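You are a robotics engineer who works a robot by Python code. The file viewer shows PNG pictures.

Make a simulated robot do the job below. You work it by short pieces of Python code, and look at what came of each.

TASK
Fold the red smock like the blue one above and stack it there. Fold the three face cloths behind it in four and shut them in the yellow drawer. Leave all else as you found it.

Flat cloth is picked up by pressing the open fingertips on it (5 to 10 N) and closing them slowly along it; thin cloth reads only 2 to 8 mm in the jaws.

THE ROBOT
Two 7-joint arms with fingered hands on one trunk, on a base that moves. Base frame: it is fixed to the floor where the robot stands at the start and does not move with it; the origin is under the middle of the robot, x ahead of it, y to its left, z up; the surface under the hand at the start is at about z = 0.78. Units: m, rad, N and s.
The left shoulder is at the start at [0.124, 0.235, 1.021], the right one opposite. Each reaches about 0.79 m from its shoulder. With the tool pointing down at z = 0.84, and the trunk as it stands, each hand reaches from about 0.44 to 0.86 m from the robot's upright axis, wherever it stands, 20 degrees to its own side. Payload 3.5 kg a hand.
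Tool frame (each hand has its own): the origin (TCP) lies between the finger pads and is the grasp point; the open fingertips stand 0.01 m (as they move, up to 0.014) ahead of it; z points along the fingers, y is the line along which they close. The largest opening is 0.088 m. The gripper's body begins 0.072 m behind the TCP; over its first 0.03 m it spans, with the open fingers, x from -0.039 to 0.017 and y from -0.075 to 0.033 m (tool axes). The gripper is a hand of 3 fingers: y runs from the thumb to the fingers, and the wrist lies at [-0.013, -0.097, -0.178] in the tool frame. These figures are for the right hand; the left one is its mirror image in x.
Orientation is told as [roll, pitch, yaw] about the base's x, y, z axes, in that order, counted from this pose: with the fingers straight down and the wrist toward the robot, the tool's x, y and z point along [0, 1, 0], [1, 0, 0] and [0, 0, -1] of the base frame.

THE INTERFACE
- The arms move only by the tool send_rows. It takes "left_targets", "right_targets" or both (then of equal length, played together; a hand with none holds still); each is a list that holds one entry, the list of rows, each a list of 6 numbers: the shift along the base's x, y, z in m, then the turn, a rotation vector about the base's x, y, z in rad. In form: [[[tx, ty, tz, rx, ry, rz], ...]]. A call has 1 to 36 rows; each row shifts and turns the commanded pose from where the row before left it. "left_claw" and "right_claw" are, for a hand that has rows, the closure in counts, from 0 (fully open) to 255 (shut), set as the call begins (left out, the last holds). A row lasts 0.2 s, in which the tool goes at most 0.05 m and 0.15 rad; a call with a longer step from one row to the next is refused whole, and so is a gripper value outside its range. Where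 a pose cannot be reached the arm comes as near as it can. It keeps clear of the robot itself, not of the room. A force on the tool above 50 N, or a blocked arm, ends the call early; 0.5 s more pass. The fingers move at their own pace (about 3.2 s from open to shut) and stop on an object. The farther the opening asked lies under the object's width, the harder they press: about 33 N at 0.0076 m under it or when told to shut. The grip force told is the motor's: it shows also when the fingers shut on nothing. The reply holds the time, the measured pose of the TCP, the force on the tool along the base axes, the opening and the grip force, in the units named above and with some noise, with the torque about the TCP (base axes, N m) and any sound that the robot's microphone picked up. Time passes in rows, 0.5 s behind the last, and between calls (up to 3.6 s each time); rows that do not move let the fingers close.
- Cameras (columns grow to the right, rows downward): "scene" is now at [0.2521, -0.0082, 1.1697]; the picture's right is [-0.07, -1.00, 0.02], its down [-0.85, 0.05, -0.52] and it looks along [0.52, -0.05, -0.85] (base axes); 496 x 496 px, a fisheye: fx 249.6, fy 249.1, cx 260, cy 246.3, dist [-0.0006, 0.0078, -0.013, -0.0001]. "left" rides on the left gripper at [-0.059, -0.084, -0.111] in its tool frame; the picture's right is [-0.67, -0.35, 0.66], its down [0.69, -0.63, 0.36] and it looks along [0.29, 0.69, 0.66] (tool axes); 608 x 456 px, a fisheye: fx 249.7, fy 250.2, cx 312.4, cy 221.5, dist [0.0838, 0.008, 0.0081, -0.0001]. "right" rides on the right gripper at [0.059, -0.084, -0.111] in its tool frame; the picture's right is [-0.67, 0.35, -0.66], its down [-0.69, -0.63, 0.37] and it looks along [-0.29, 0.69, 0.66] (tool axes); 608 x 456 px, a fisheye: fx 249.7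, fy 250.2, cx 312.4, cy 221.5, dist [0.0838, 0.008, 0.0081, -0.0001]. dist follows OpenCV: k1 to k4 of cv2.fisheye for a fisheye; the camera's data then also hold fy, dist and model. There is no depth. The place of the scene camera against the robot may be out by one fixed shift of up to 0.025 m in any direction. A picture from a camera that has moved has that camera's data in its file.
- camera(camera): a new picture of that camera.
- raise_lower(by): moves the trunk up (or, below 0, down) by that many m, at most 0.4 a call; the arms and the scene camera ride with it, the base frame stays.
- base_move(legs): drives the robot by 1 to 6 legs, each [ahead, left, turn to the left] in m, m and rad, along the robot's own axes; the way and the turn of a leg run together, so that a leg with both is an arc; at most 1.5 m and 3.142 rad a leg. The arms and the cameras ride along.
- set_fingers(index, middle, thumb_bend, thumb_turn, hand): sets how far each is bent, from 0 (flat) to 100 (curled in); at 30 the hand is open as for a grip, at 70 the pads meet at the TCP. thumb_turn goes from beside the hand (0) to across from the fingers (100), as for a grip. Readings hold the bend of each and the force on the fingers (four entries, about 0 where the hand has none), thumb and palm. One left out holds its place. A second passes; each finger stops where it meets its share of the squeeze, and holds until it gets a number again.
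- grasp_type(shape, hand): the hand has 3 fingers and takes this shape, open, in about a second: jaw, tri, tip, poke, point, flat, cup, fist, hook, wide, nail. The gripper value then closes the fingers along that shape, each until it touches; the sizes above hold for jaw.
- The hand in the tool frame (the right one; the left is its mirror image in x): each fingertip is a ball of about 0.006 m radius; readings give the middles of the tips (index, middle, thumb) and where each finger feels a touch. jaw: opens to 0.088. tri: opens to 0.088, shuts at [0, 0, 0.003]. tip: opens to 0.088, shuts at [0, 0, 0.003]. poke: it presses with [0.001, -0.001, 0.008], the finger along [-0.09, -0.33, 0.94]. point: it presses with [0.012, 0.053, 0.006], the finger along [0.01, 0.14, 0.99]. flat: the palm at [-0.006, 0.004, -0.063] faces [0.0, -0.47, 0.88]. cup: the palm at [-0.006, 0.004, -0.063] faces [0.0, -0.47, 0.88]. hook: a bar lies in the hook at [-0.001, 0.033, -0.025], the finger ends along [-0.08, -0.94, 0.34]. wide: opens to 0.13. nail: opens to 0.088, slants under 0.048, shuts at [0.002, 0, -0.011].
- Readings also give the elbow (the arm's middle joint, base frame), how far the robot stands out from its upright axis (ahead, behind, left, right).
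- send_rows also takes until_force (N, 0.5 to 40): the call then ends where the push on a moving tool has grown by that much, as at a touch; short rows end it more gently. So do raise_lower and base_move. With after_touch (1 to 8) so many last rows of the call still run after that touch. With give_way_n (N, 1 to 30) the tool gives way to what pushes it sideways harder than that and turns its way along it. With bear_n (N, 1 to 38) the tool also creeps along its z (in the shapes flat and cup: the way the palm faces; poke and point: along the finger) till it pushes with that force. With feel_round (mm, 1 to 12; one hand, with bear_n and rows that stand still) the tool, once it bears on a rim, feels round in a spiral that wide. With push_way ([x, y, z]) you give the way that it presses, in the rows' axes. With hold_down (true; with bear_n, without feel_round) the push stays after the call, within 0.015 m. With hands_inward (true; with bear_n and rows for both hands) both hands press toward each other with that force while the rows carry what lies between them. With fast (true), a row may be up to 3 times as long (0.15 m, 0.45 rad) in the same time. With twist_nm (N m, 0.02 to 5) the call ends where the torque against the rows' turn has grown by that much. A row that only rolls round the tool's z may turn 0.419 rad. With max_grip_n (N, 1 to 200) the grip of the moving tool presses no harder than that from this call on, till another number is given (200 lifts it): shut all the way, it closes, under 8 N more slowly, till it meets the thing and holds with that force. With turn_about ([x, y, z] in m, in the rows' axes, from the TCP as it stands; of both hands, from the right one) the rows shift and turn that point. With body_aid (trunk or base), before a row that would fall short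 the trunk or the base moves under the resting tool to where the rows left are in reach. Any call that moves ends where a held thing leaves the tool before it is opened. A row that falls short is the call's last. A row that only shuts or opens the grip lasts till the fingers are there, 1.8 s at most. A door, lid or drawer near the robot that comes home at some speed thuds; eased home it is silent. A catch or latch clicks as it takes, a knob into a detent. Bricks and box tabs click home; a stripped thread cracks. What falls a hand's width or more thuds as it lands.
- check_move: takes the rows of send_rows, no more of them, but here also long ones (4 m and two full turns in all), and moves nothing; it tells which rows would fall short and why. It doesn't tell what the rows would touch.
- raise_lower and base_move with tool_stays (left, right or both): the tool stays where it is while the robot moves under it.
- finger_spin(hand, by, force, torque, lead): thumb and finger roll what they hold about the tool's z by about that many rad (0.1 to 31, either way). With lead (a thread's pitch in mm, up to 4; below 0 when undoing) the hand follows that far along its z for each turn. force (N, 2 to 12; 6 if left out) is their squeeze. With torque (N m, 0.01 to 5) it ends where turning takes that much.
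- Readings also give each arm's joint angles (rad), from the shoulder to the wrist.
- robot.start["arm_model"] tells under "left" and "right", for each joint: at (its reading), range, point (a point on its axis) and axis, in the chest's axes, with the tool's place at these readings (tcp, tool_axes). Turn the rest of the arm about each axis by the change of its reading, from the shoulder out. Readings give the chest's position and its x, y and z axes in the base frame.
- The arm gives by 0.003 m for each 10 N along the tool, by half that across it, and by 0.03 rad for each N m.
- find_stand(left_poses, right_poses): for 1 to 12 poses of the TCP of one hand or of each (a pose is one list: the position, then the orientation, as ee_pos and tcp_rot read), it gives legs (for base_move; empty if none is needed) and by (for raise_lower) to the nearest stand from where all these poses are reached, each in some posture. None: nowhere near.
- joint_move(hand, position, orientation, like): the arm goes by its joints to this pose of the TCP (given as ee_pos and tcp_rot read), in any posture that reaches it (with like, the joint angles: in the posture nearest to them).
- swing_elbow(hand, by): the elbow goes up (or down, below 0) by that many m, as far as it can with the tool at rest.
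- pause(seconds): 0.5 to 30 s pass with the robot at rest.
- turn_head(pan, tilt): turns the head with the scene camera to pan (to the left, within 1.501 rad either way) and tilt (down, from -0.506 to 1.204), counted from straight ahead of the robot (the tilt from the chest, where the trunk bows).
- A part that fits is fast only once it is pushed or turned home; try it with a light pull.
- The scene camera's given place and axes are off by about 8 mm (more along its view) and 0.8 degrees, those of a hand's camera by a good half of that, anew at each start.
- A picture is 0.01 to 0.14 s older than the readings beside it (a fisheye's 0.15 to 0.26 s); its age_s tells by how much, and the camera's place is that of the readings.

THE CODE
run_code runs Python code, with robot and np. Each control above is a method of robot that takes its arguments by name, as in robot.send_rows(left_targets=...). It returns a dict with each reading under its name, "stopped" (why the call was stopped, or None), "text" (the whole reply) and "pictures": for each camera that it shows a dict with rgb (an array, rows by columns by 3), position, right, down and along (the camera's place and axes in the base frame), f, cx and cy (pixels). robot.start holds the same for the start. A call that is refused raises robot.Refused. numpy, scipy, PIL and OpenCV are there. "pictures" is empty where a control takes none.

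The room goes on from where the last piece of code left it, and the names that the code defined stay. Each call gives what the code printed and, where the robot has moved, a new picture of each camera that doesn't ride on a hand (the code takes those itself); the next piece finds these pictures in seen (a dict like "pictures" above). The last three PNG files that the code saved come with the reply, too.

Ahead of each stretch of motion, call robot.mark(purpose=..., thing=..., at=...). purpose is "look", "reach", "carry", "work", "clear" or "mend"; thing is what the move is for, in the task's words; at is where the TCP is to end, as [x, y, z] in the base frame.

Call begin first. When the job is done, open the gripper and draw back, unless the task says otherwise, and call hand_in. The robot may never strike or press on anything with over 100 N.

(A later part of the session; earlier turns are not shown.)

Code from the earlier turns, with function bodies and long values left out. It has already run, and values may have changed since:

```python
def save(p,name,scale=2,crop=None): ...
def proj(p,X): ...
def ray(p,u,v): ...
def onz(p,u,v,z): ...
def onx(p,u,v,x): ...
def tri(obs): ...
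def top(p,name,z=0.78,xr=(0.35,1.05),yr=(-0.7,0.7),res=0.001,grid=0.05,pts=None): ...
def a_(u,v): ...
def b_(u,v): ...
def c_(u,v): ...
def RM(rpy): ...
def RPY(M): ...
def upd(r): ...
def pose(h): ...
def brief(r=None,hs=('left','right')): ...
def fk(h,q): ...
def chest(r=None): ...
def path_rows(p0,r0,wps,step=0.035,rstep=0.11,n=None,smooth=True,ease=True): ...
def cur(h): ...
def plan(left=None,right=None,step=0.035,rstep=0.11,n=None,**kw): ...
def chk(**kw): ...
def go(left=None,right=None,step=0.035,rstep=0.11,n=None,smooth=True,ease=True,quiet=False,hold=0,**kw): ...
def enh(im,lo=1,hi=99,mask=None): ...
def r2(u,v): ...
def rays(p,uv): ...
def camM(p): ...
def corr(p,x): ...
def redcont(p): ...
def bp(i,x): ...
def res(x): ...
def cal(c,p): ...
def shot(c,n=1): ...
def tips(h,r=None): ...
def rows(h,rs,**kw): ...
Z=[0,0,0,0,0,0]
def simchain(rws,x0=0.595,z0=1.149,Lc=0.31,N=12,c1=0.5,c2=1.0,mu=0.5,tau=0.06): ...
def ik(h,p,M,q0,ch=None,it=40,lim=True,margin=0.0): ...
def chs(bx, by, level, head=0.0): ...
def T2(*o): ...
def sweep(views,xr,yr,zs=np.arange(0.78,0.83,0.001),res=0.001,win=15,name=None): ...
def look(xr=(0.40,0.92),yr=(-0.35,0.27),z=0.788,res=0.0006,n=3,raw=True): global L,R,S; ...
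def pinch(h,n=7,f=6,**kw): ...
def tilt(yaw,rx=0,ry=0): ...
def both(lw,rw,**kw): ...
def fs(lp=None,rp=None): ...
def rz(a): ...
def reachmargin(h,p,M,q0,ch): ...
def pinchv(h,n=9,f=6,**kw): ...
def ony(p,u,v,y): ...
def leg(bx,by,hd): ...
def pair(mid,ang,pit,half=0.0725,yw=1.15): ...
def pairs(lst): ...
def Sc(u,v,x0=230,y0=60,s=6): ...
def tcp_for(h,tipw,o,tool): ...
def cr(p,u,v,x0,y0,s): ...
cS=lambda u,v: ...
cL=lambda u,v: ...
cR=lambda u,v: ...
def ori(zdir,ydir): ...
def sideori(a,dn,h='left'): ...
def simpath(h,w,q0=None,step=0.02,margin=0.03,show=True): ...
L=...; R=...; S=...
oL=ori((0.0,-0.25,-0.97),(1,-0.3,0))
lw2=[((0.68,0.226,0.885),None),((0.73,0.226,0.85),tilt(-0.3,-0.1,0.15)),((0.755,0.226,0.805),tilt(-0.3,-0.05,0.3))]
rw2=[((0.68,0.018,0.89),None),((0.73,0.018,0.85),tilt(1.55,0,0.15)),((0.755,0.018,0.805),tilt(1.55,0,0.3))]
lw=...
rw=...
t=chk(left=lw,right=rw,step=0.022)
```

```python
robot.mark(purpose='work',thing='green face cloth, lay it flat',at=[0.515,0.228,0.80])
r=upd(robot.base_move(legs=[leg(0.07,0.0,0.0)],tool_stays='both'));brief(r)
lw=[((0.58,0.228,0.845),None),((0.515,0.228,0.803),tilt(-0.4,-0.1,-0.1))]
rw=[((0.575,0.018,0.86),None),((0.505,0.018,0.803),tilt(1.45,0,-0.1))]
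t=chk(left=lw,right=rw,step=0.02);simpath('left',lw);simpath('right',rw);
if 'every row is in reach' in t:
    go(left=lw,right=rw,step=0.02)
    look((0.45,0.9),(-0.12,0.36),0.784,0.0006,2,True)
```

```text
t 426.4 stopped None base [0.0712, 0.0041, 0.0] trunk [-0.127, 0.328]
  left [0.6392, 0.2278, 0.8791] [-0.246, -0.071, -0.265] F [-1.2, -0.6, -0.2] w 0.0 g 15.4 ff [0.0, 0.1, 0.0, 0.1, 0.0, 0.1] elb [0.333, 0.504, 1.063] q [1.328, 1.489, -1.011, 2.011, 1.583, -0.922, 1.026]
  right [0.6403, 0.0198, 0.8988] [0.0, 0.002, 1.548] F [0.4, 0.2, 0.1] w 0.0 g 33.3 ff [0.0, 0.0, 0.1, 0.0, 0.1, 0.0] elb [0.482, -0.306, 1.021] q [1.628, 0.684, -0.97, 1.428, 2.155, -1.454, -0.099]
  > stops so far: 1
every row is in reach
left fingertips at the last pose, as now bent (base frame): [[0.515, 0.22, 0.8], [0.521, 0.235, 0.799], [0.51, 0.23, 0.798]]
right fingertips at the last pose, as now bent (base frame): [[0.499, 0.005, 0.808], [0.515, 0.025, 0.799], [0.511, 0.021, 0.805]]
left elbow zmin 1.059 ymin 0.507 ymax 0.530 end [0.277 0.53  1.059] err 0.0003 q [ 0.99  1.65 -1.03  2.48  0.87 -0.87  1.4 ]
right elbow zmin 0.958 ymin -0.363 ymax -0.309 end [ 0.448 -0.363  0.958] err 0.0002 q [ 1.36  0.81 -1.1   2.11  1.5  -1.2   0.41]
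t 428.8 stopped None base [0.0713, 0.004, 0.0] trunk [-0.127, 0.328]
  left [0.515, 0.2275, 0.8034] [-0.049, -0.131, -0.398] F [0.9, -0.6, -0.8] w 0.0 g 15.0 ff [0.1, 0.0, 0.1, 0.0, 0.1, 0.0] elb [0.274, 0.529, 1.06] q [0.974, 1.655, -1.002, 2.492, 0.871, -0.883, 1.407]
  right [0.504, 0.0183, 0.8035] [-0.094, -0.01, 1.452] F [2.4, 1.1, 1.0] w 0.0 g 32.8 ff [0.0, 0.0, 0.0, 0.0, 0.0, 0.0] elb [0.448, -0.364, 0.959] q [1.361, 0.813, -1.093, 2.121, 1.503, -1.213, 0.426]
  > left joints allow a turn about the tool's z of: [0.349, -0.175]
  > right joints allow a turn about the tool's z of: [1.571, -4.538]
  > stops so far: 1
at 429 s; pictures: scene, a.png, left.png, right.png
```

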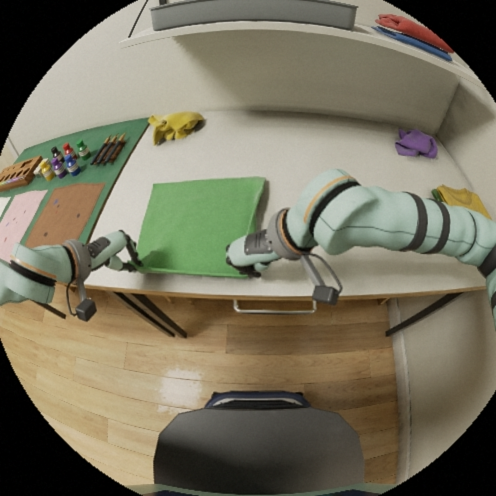

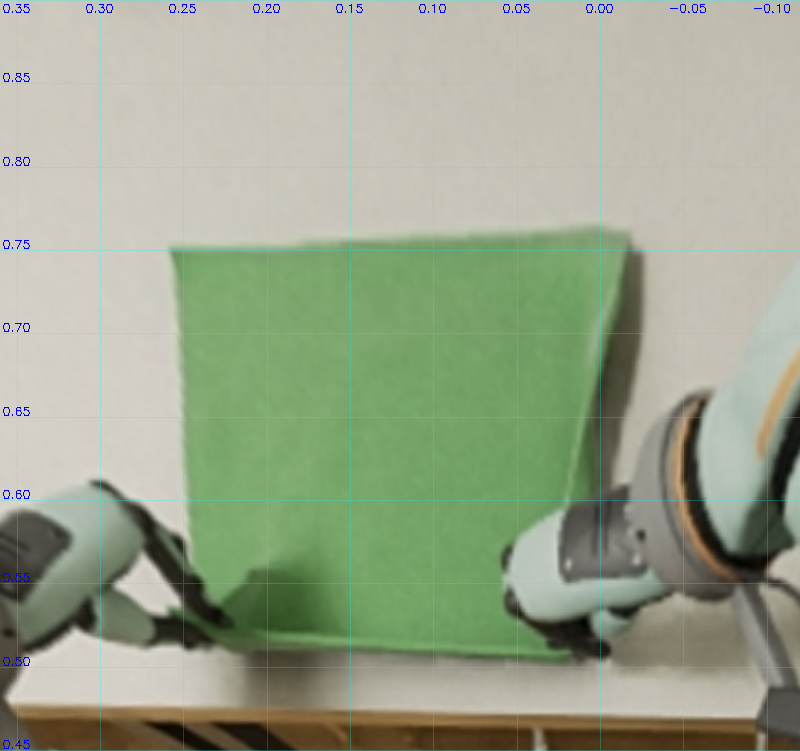

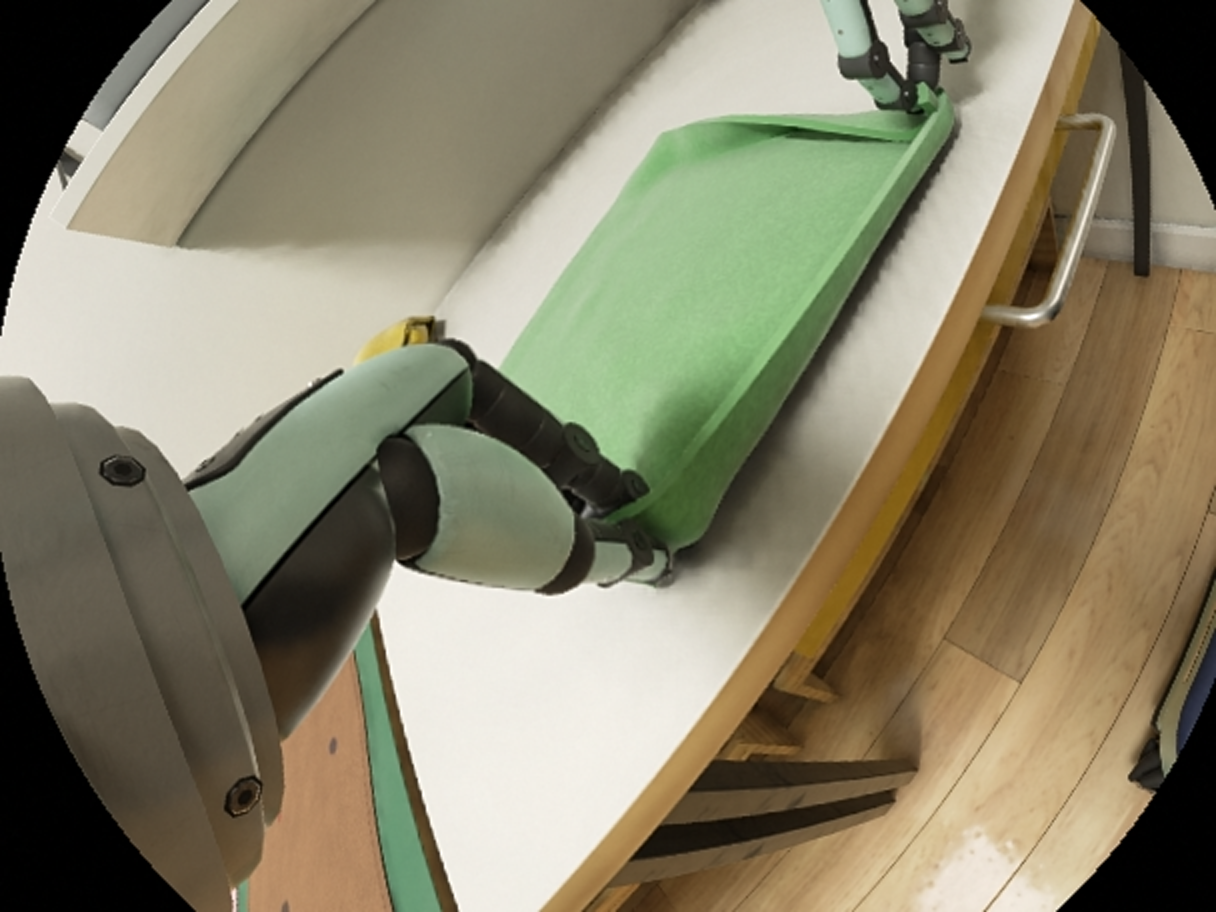

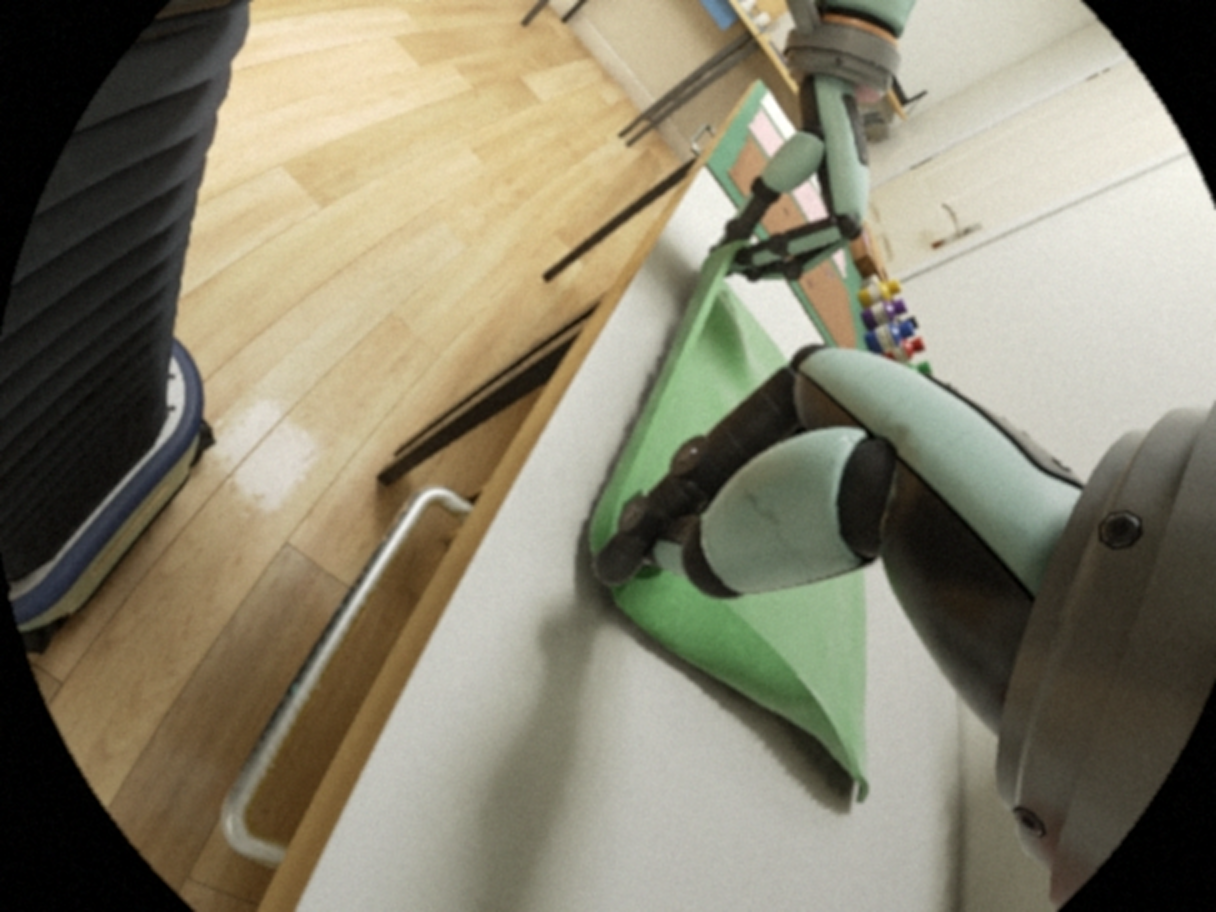

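```python
robot.mark(purpose='clear',thing='green face cloth, right corner',at=[0.51,-0.03,0.85])
rows('right',[Z]*3,right_claw=165)
rw=[((0.508,-0.015,0.801),None),((0.508,-0.045,0.805),tilt(1.3,0,-0.05)),((0.51,-0.05,0.84),tilt(1.0,0,0)),((0.515,-0.025,0.855),tilt(0.65,0,0))]
t=chk(right=rw,step=0.02);simpath('right',rw)
if 'every row is in reach' in t:
    go(right=rw,step=0.02)
    look((0.45,0.85),(-0.1,0.32),0.784,0.0005,3,True)
```

```text
t 430.7 stopped None base [0.0713, 0.004, 0.0] trunk [-0.127, 0.328]
  right [0.5042, 0.0177, 0.8033] [-0.094, -0.01, 1.454] F [2.1, 0.9, 0.6] w 0.0308 g 0.2 ff [0.0, 0.1, 0.1, 0.0, 0.1, 0.0] elb [0.448, -0.365, 0.959] q [1.36, 0.815, -1.091, 2.121, 1.504, -1.213, 0.422]
  > left_mean force: [0.94, 0.07, -0.88]
  > right_mean force: [2.11, 1.16, 0.66]
  > right joints allow a turn about the tool's z of: [1.571, -4.538]
  > stops so far: 1
every row is in reach
right fingertips at the last pose, as now bent (base frame): [[0.53, -0.007, 0.851], [0.537, -0.019, 0.851], [0.498, -0.038, 0.853]]
right elbow zmin 0.959 ymin -0.421 ymax -0.374 end [ 0.45  -0.38   1.011] err 0.0003 q [ 1.5   0.93 -1.11  2.31  1.41 -1.58  1.55]
t 433.4 stopped None base [0.0713, 0.004, 0.0] trunk [-0.127, 0.328]
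  right [0.5157, -0.0252, 0.855] [-0.007, 0.003, 0.646] F [3.1, 0.1, -0.5] w 0.0308 g 0.1 ff [0.1, 0.0, 0.0, 0.1, 0.0, 0.0] elb [0.451, -0.38, 1.015] q [1.52, 0.93, -1.115, 2.321, 1.417, -1.604, 1.58]
  > right joints allow a turn about the tool's z of: [0.873, -2.269]
  > stops so far: 1
at 433 s; pictures: scene, a.png, left.png, right.png
```

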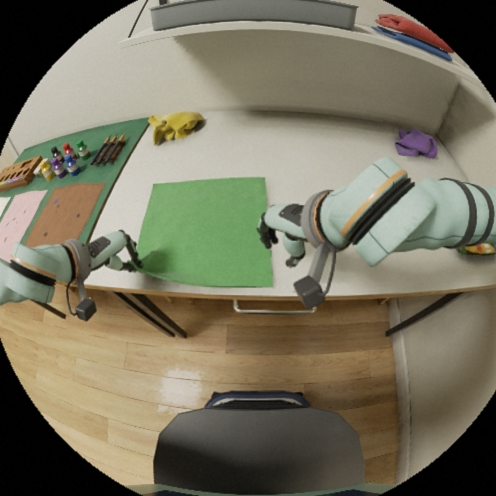

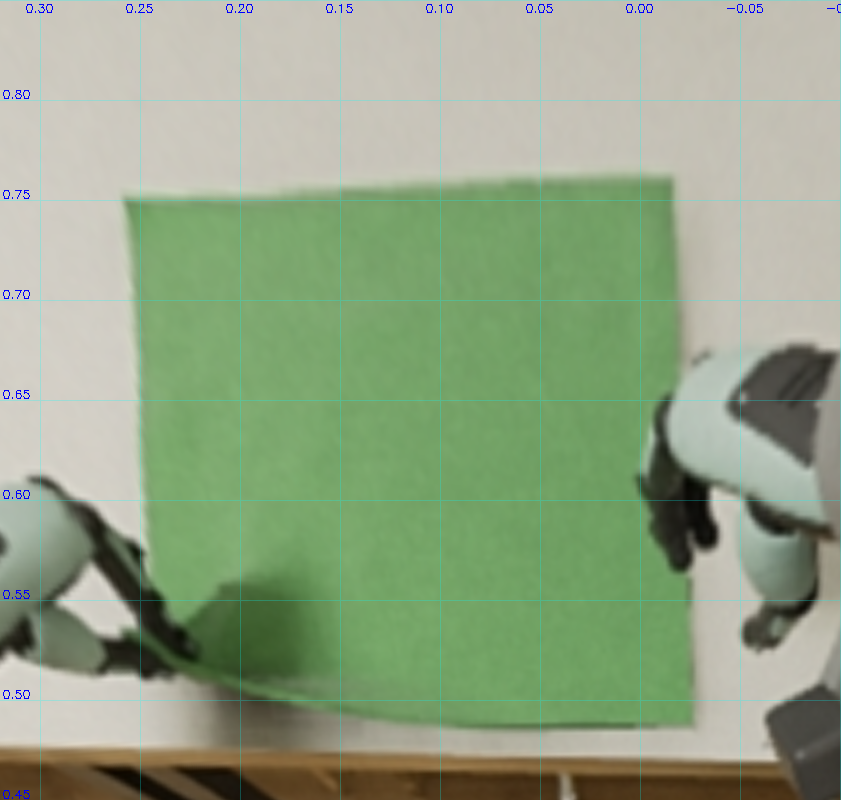

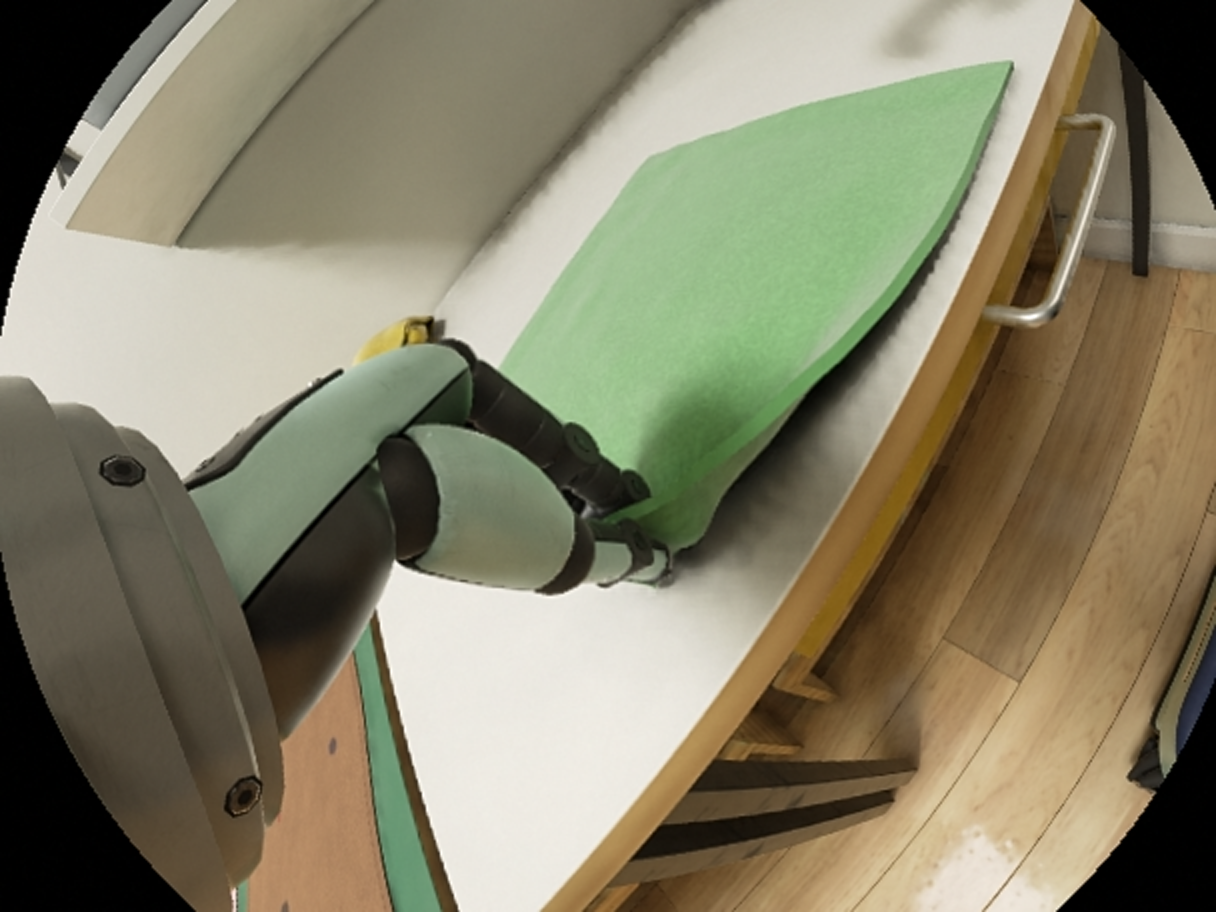

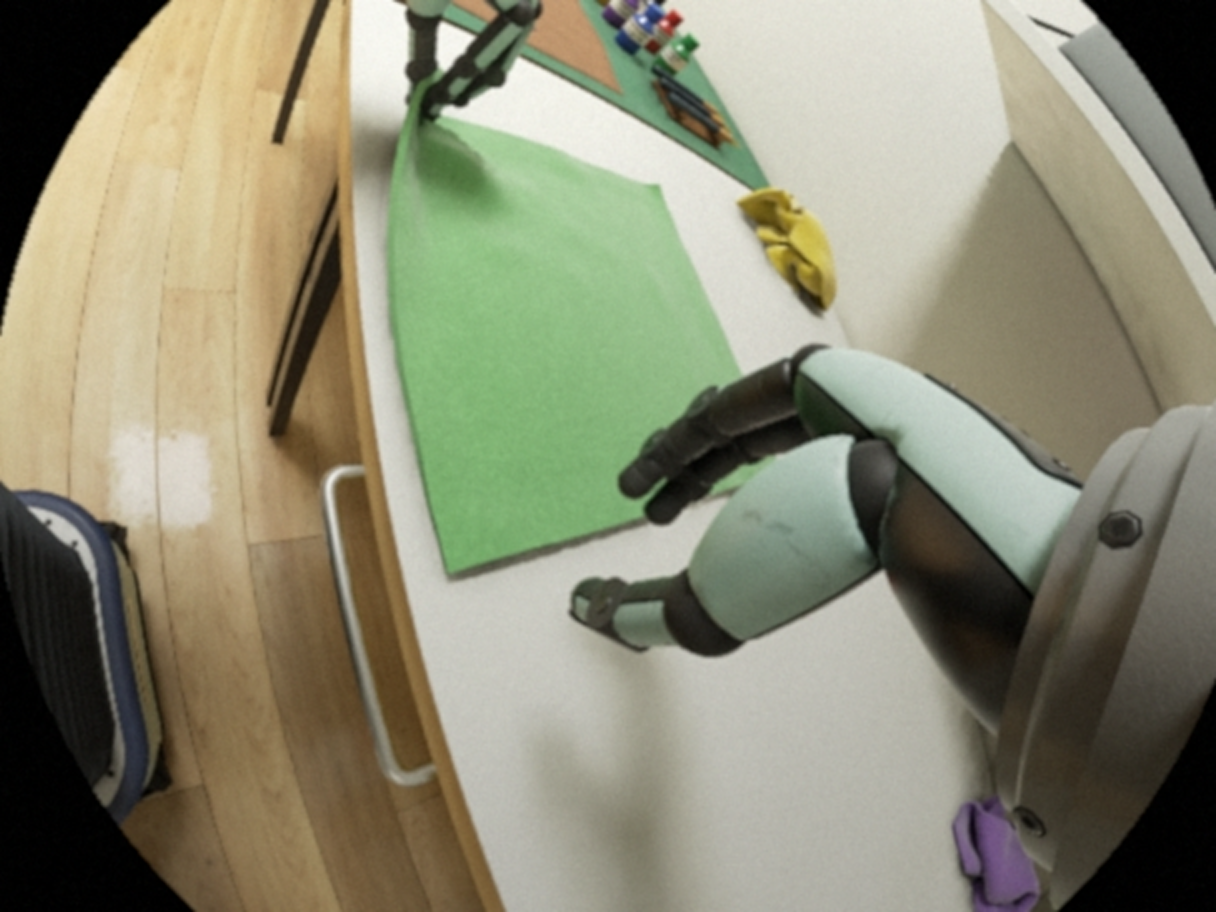

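```python
w1=[((0.499,-0.019,0.82),(0,0,0.7)),((0.498,-0.018,0.7935),None)]
lw=[((0.53,0.229,0.845),None),((0.60,0.232,0.895),tilt(-0.45,0,0.05)),((0.68,0.236,0.875),tilt(-0.5,0,0.2)),((0.733,0.239,0.812),tilt(-0.5,0,0.35))]
rw=[((0.525,-0.013,0.84),None),((0.605,-0.008,0.895),tilt(0.65,0,0.05)),((0.69,-0.004,0.875),tilt(0.6,0,0.2)),((0.745,-0.001,0.812),tilt(0.55,0,0.35))]
t=chk(right=w1+rw);t2=chk(left=lw)
if 'every row is in reach' in t and 'every row is in reach' in t2:
    robot.mark(purpose='reach',thing='green face cloth, right corner',at=[0.498,-0.018,0.7935])
    go(right=w1,step=0.025)
    pinch('right',max_grip_n=15)
    robot.mark(purpose='work',thing='green face cloth, first fold',at=[0.745,-0.001,0.812])
    go(left=lw,right=rw,step=0.022)
    look((0.5,0.9),(-0.1,0.32),0.784,0.0005,3,True)
```

```text
every row is in reach
right fingertips at the last pose, as now bent (base frame): [[0.758, 0.015, 0.804], [0.764, 0.003, 0.8], [0.726, -0.012, 0.816]]
every row is in reach
left fingertips at the last pose, as now bent (base frame): [[0.73, 0.231, 0.808], [0.738, 0.246, 0.806], [0.726, 0.242, 0.81]]
t 434.6 stopped None base [0.0713, 0.004, 0.0] trunk [-0.127, 0.328]
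  right [0.4976, -0.0174, 0.794] [0.0, -0.002, 0.695] F [1.2, -0.1, 1.7] w 0.031 g 0.1 ff [0.0, 0.0, 0.0, 0.1, 0.0, 0.0] elb [0.443, -0.377, 0.965] q [1.365, 0.866, -1.192, 2.328, 1.187, -1.552, 1.543]
  > right joints allow a turn about the tool's z of: [0.873, -5.236]
  > stops so far: 1
t 438.9 stopped None base [0.0713, 0.004, 0.0] trunk [-0.127, 0.328]
  right [0.498, -0.017, 0.792] [0.0, -0.002, 0.696] F [2.2, -0.6, 4.7] w 0.0 g 15.7 ff [0.0, 0.0, 0.1, 0.0, 0.1, 0.0] elb [0.443, -0.377, 0.963] q [1.358, 0.862, -1.194, 2.323, 1.178, -1.548, 1.538]
  > left_mean force: [0.69, -1.59, -0.58]
  > right_mean force: [2.28, -0.36, 5.0]
  > right joints allow a turn about the tool's z of: [0.873, -5.236]
  > stops so far: 1
t 442.7 stopped None base [0.0713, 0.004, 0.0] trunk [-0.127, 0.328]
  left [0.733, 0.2388, 0.8119] [-0.169, 0.304, -0.527] F [-1.7, 0.9, -1.7] w 0.0 g 14.8 ff [0.0, 0.1, 0.0, 0.0, 0.0, 0.1] elb [0.445, 0.396, 1.017] q [1.506, 0.955, -1.091, 1.105, 2.054, -1.445, 0.394]
  right [0.7456, -0.0012, 0.8099] [0.189, 0.295, 0.585] F [0.9, -1.2, -0.3] w 0.0 g 3.0 ff [0.0, 0.0, 0.0, 0.0, 0.0, 0.0] elb [0.489, -0.22, 1.004] q [1.663, 0.394, -1.026, 0.759, 1.834, -1.468, 0.581]
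  > left joints allow a turn about the tool's z of: [0.524, -1.92]
  > right joints allow a turn about the tool's z of: [1.047, -0.349]
  > stops so far: 1
at 443 s; pictures: scene, a.png, left.png, right.png
```

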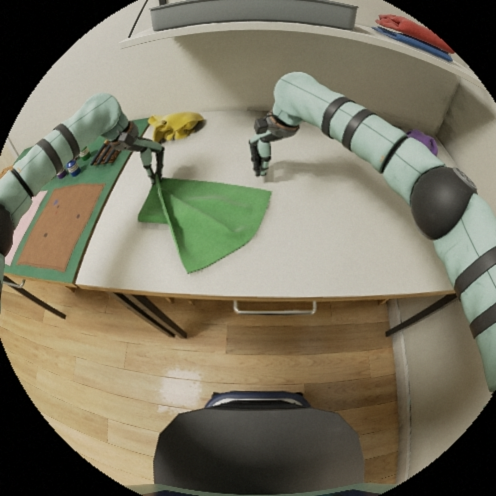

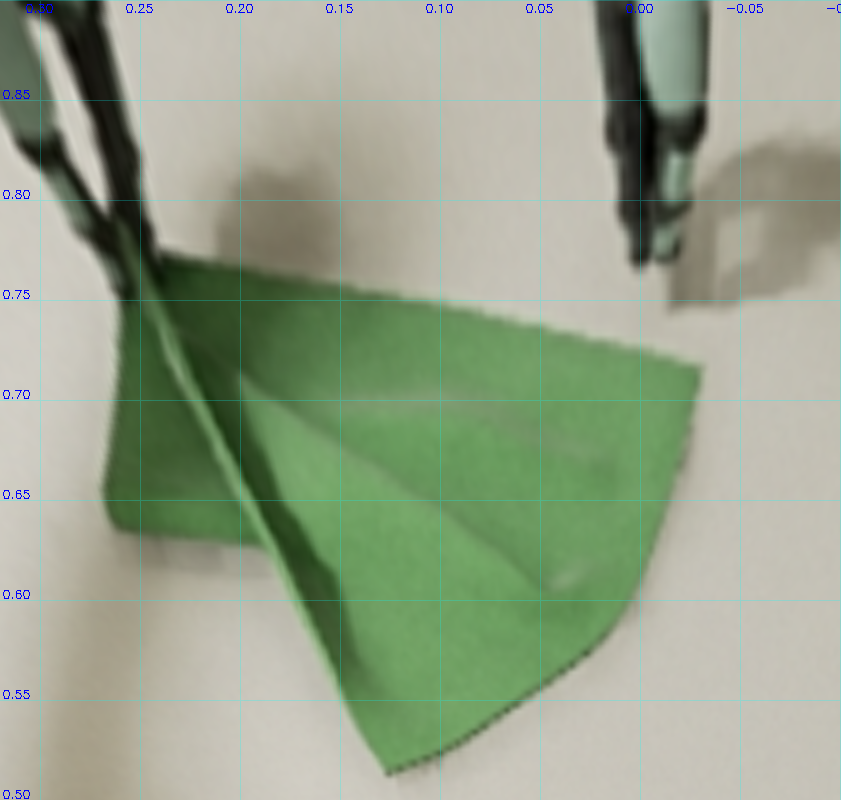

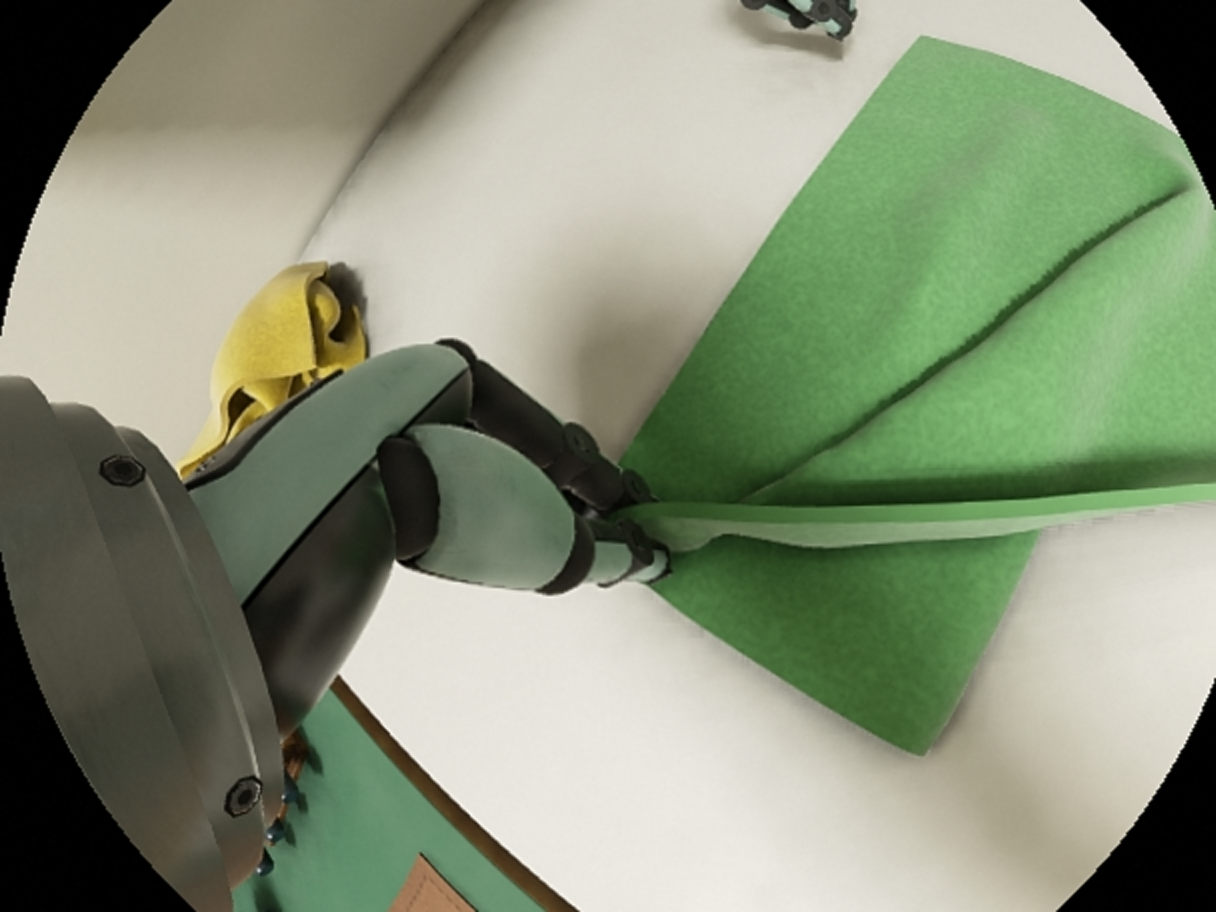

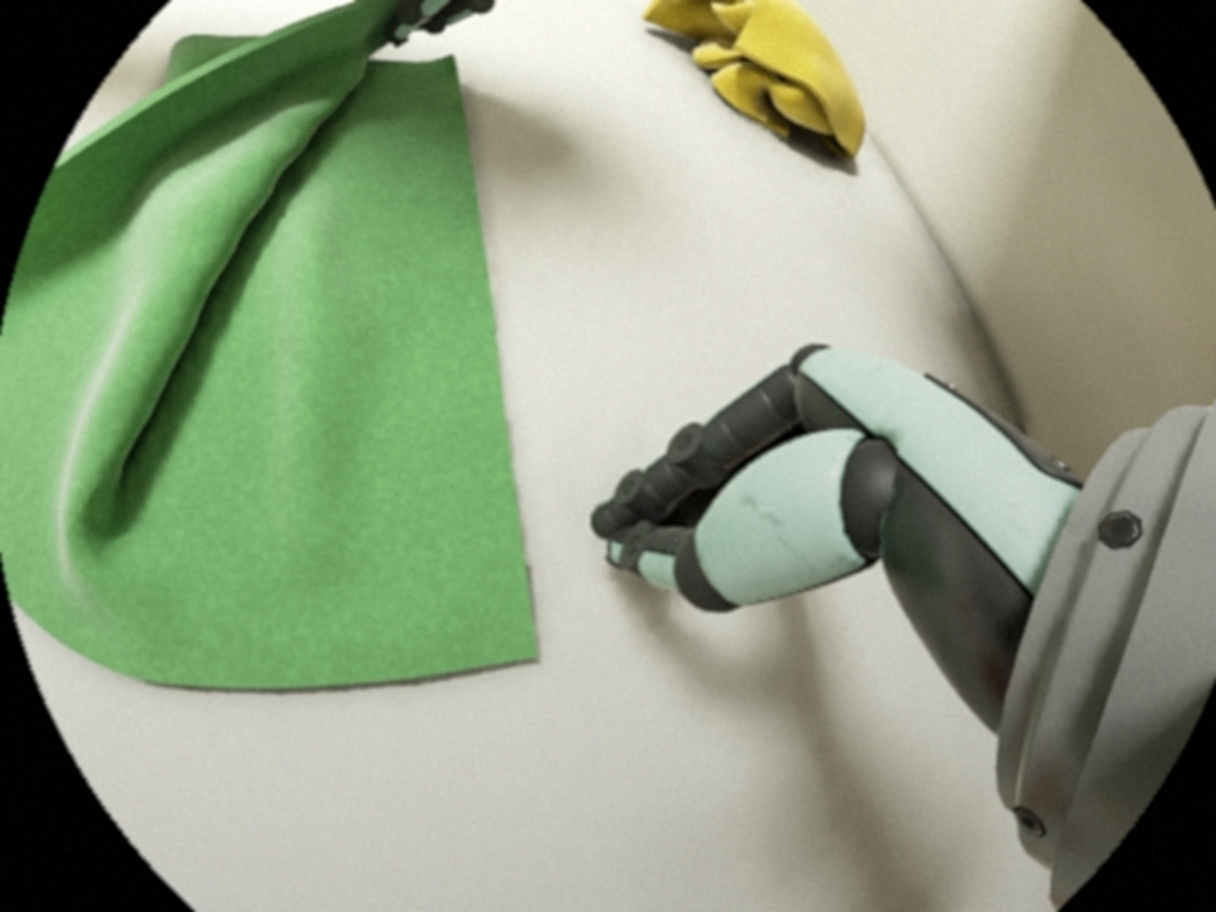

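```python
w1=[((0.70,0.02,0.87),tilt(0.5,0,0.1)),((0.58,0.10,0.87),(0,0,0.2)),((0.548,0.117,0.83),(0,0,0.1)),((0.547,0.117,0.7945),None)]
t=chk(right=w1);simpath('right',w1)
if 'every row is in reach' in t:
    robot.mark(purpose='mend',thing='green face cloth, right corner',at=[0.547,0.117,0.7945])
    go(right=w1,step=0.03,right_claw=165,max_grip_n=200)
    pinch('right')
    go(right=[((0.553,0.112,0.835),None)],step=0.02)
    look((0.45,0.85),(-0.1,0.32),0.784,0.0005,3,True)
```

```text
every row is in reach
right fingertips at the last pose, as now bent (base frame): [[0.547, 0.125, 0.79], [0.549, 0.108, 0.79], [0.544, 0.115, 0.793]]
right elbow zmin 1.004 ymin -0.280 ymax -0.185 end [ 0.49  -0.185  1.025] err 0.0002 q [ 1.79  0.32 -1.47  1.74  1.41 -1.83  2.36]
t 445.5 stopped None base [0.0713, 0.004, 0.0] trunk [-0.127, 0.328]
  right [0.5465, 0.1168, 0.794] [0.003, -0.004, 0.098] F [0.8, 0.8, 2.3] w 0.03 g 0.0 ff [0.1, 0.0, 0.1, 0.1, 0.0, 0.0] elb [0.489, -0.187, 1.024] q [1.791, 0.321, -1.463, 1.763, 1.414, -1.855, 2.386]
  > right joints allow a turn about the tool's z of: [0.524, -3.142]
  > stops so far: 1
t 449.8 stopped None base [0.0713, 0.004, 0.0] trunk [-0.127, 0.328]
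  right [0.5462, 0.117, 0.7901] [0.002, -0.004, 0.098] F [2.7, 0.4, 5.1] w 0.0 g 33.2 ff [0.1, 0.0, 0.1, 0.1, 0.1, 0.0] elb [0.488, -0.186, 1.021] q [1.782, 0.316, -1.466, 1.758, 1.403, -1.85, 2.382]
  > left_mean force: [-1.68, 1.21, -1.95]
  > right_mean force: [2.44, 0.3, 3.95]
  > right joints allow a turn about the tool's z of: [0.524, -3.142]
  > stops so far: 1
t 451.1 stopped None base [0.0713, 0.004, 0.0] trunk [-0.128, 0.327]
  right [0.5527, 0.1118, 0.833] [0.003, -0.004, 0.098] F [0.6, 0.8, -2.4] w 0.0 g 9.6 ff [0.0, 0.1, 0.0, 0.0, 0.1, 0.0] elb [0.491, -0.195, 1.05] q [1.855, 0.37, -1.41, 1.789, 1.51, -1.885, 2.363]
  > right joints allow a turn about the tool's z of: [0.698, -3.142]
  > stops so far: 1
at 452 s; pictures: scene, a.png, left.png, right.png
```

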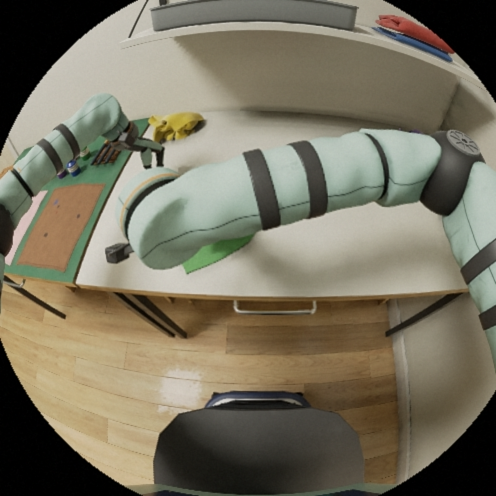

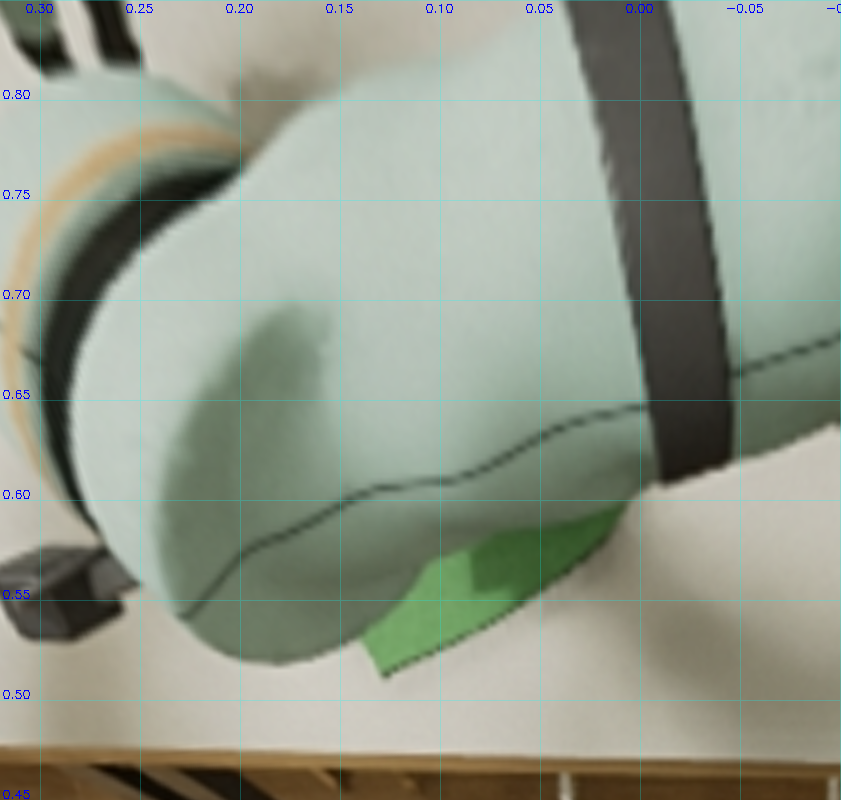

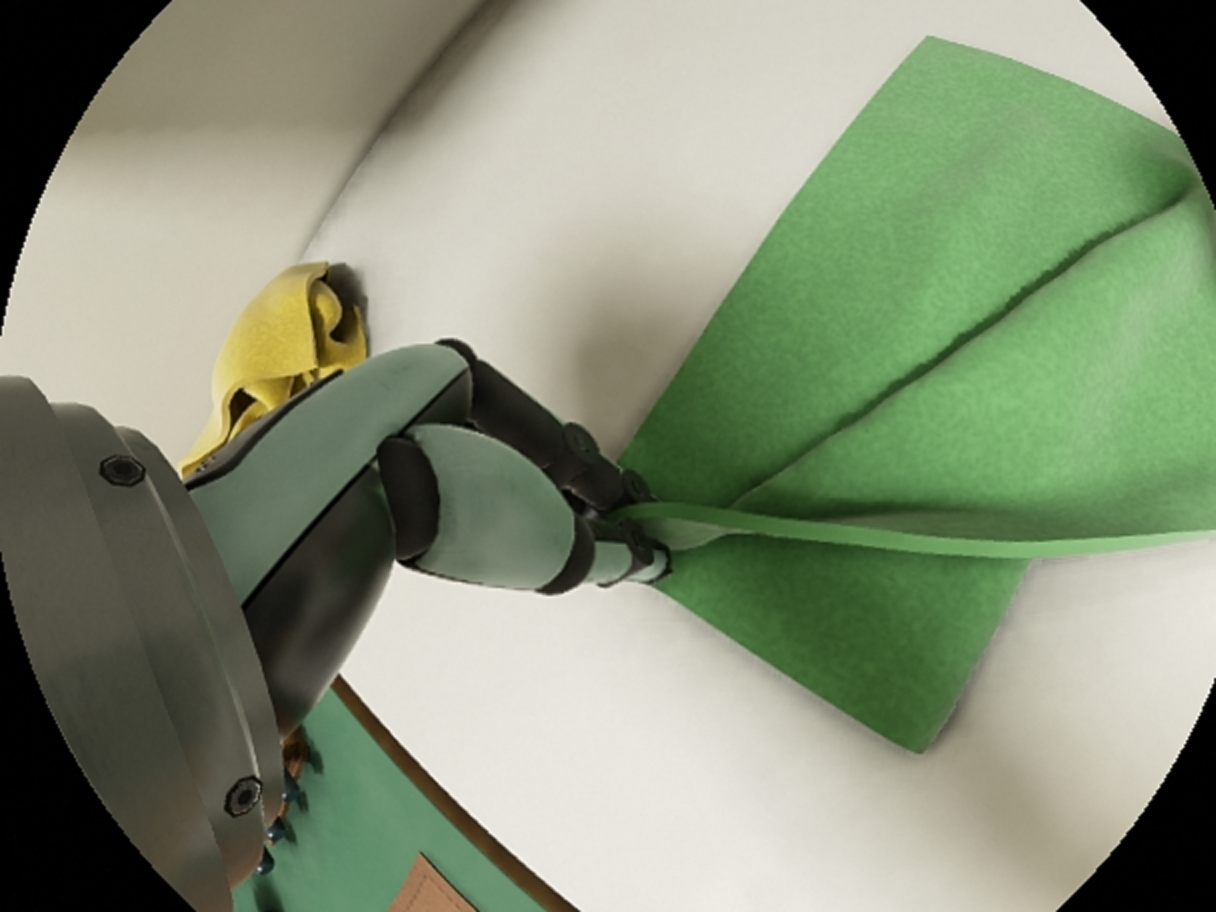

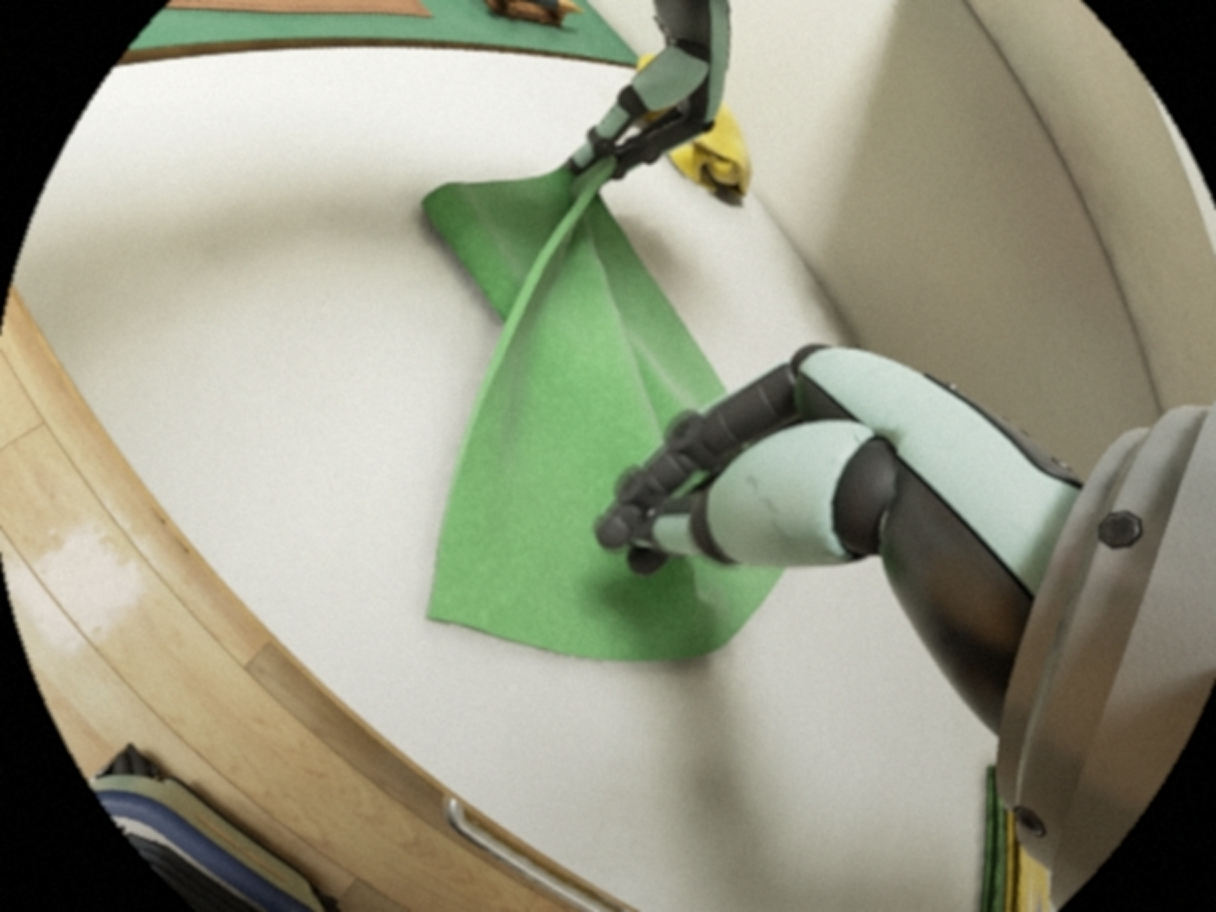

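```python
robot.mark(purpose='mend',thing='green face cloth, right corner',at=[0.553,0.118,0.792])
rows('right',[Z]*2,right_claw=120)
go(right=[((0.553,0.118,0.7915),(0,0,0.05))],step=0.02)
rows('right',[Z]*3,bear_n=9)
rows('right',[Z]*6,bear_n=9,right_claw=205)
R=shot('right',4);save(R,'right.png',5,(200,190,420,350))
```

```text
t 453.5 stopped None base [0.0713, 0.004, 0.0] trunk [-0.128, 0.327]
  right [0.5528, 0.112, 0.8332] [0.003, -0.004, 0.098] F [1.0, 0.1, -2.6] w 0.0466 g 0.1 ff [0.0, 0.0, 0.1, 0.0, 0.0, 0.0] elb [0.491, -0.194, 1.05] q [1.855, 0.368, -1.408, 1.787, 1.51, -1.883, 2.361]
  > left_mean force: [-2.16, 1.64, -1.43]
  > right_mean force: [1.11, 0.15, -2.6]
  > right joints allow a turn about the tool's z of: [0.698, -3.142]
  > stops so far: 1
t 454.8 stopped None base [0.0713, 0.004, 0.0] trunk [-0.128, 0.327]
  right [0.5527, 0.1179, 0.7925] [-0.004, -0.002, 0.051] F [2.1, -1.2, 6.8] w 0.047 g 0.0 ff [0.0, 0.0, 0.0, 0.0, 0.1, 0.0] elb [0.488, -0.181, 1.025] q [1.798, 0.302, -1.468, 1.717, 1.436, -1.869, 2.41]
  > right joints allow a turn about the tool's z of: [0.524, -2.967]
  > stops so far: 1
t 455.6 stopped None base [0.0713, 0.004, 0.0] trunk [-0.128, 0.327]
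  right [0.553, 0.1181, 0.7921] [-0.004, -0.004, 0.047] F [0.9, -0.7, 8.4] w 0.0468 g 0.1 ff [0.0, 0.1, 0.0, 0.0, 0.1, 0.0] elb [0.488, -0.18, 1.025] q [1.798, 0.298, -1.47, 1.714, 1.435, -1.869, 2.414]
  > left_mean force: [-2.52, 1.63, -1.57]
  > right_mean force: [1.03, -0.69, 7.39]
  > right joints allow a turn about the tool's z of: [0.524, -2.967]
  > stops so far: 1
t 457.8 stopped None base [0.0713, 0.004, 0.0] trunk [-0.128, 0.327]
  right [0.5534, 0.1189, 0.7914] [-0.002, -0.003, 0.045] F [4.2, 0.1, 9.0] w 0.0098 g 1.4 ff [0.0, 0.0, 0.1, 0.0, 0.0, 0.1] elb [0.4869, -0.179, 1.024] q [1.798, 0.297, -1.47, 1.709, 1.433, -1.868, 2.412]
  > left_mean force: [-3.27, 1.09, -1.86]
  > right_mean force: [3.43, 0.42, 8.68]
  > right joints allow a turn about the tool's z of: [0.524, -2.967]
  > stops so far: 1
at 458 s; pictures: scene, right.png
```

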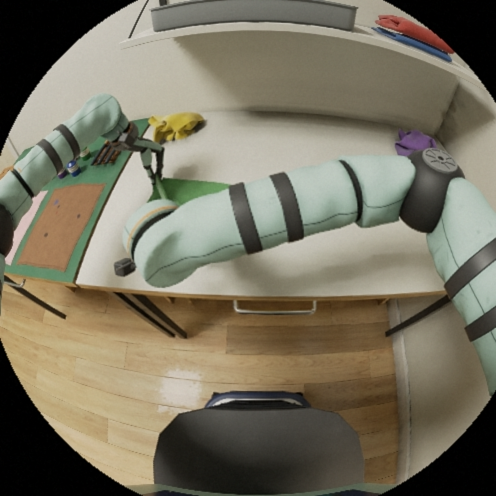

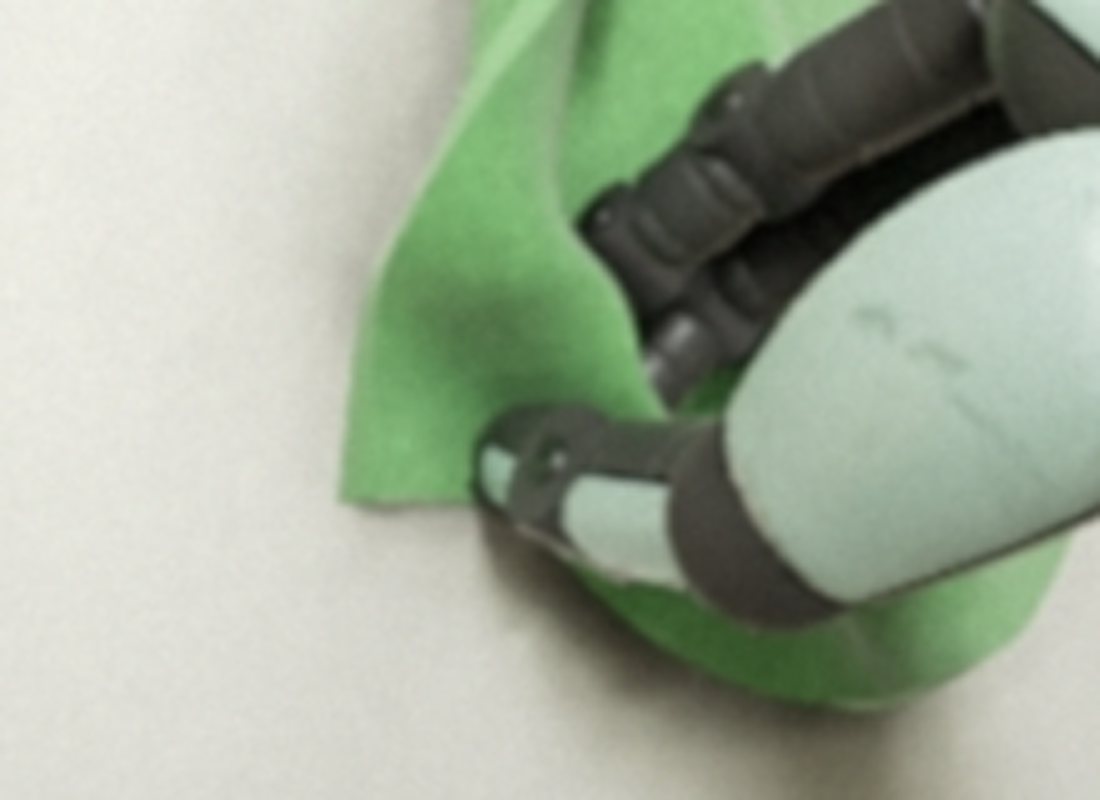

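```python
robot.mark(purpose='work',thing='green face cloth',at=[0.553,0.119,0.83])
r=rows('right',[Z]*3,bear_n=9,right_claw=255)
r=go(right=[((0.556,0.116,0.83),None)])
brief()
look((0.4,0.95),(-0.25,0.4),0.785)
```

```text
t 459.1 stopped None base [0.0713, 0.004, 0.0] trunk [-0.128, 0.327]
  right [0.5534, 0.119, 0.7912] [-0.002, -0.002, 0.045] F [4.2, 0.9, 8.6] w 0.0048 g 33.3 ff [0.0, 0.1, 0.0, 0.0, 0.0, 0.1] elb [0.4869, -0.179, 1.024] q [1.796, 0.295, -1.47, 1.709, 1.433, -1.868, 2.414]
  > left_mean force: [-3.44, 0.92, -1.92]
  > right_mean force: [3.97, 0.67, 8.1]
  > right joints allow a turn about the tool's z of: [0.524, -2.967]
  > stops so far: 1
t 460.2 stopped None base [0.0713, 0.004, 0.0] trunk [-0.128, 0.327]
  right [0.556, 0.1155, 0.8267] [-0.002, 0.002, 0.047] F [1.3, 0.1, -1.3] w 0.0022 g 33.7 ff [0.1, 0.0, 0.0, 0.0, 0.1, 0.0] elb [0.489, -0.185, 1.048] q [1.861, 0.337, -1.424, 1.742, 1.529, -1.904, 2.407]
  > right joints allow a turn about the tool's z of: [0.524, -3.142]
  > stops so far: 1
t 460.2 stopped None base [0.0713, 0.004, 0.0] trunk [-0.128, 0.327]
  left [0.7332, 0.2395, 0.8114] [-0.169, 0.302, -0.527] F [-2.6, 0.8, -1.3] w 0.0 g 15.4 ff [0.0, 0.1, 0.0, 0.0, 0.1, 0.0] elb [0.445, 0.396, 1.017] q [1.506, 0.953, -1.091, 1.101, 2.053, -1.445, 0.393]
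  right [0.556, 0.1155, 0.8267] [-0.002, 0.002, 0.047] F [1.3, 0.1, -1.3] w 0.0022 g 33.7 ff [0.1, 0.0, 0.0, 0.0, 0.1, 0.0] elb [0.489, -0.185, 1.048] q [1.861, 0.337, -1.424, 1.742, 1.529, -1.904, 2.407]
  > right joints allow a turn about the tool's z of: [0.524, -3.142]
  > stops so far: 1
at 460 s; pictures: scene, a.png, left.png, right.png
```

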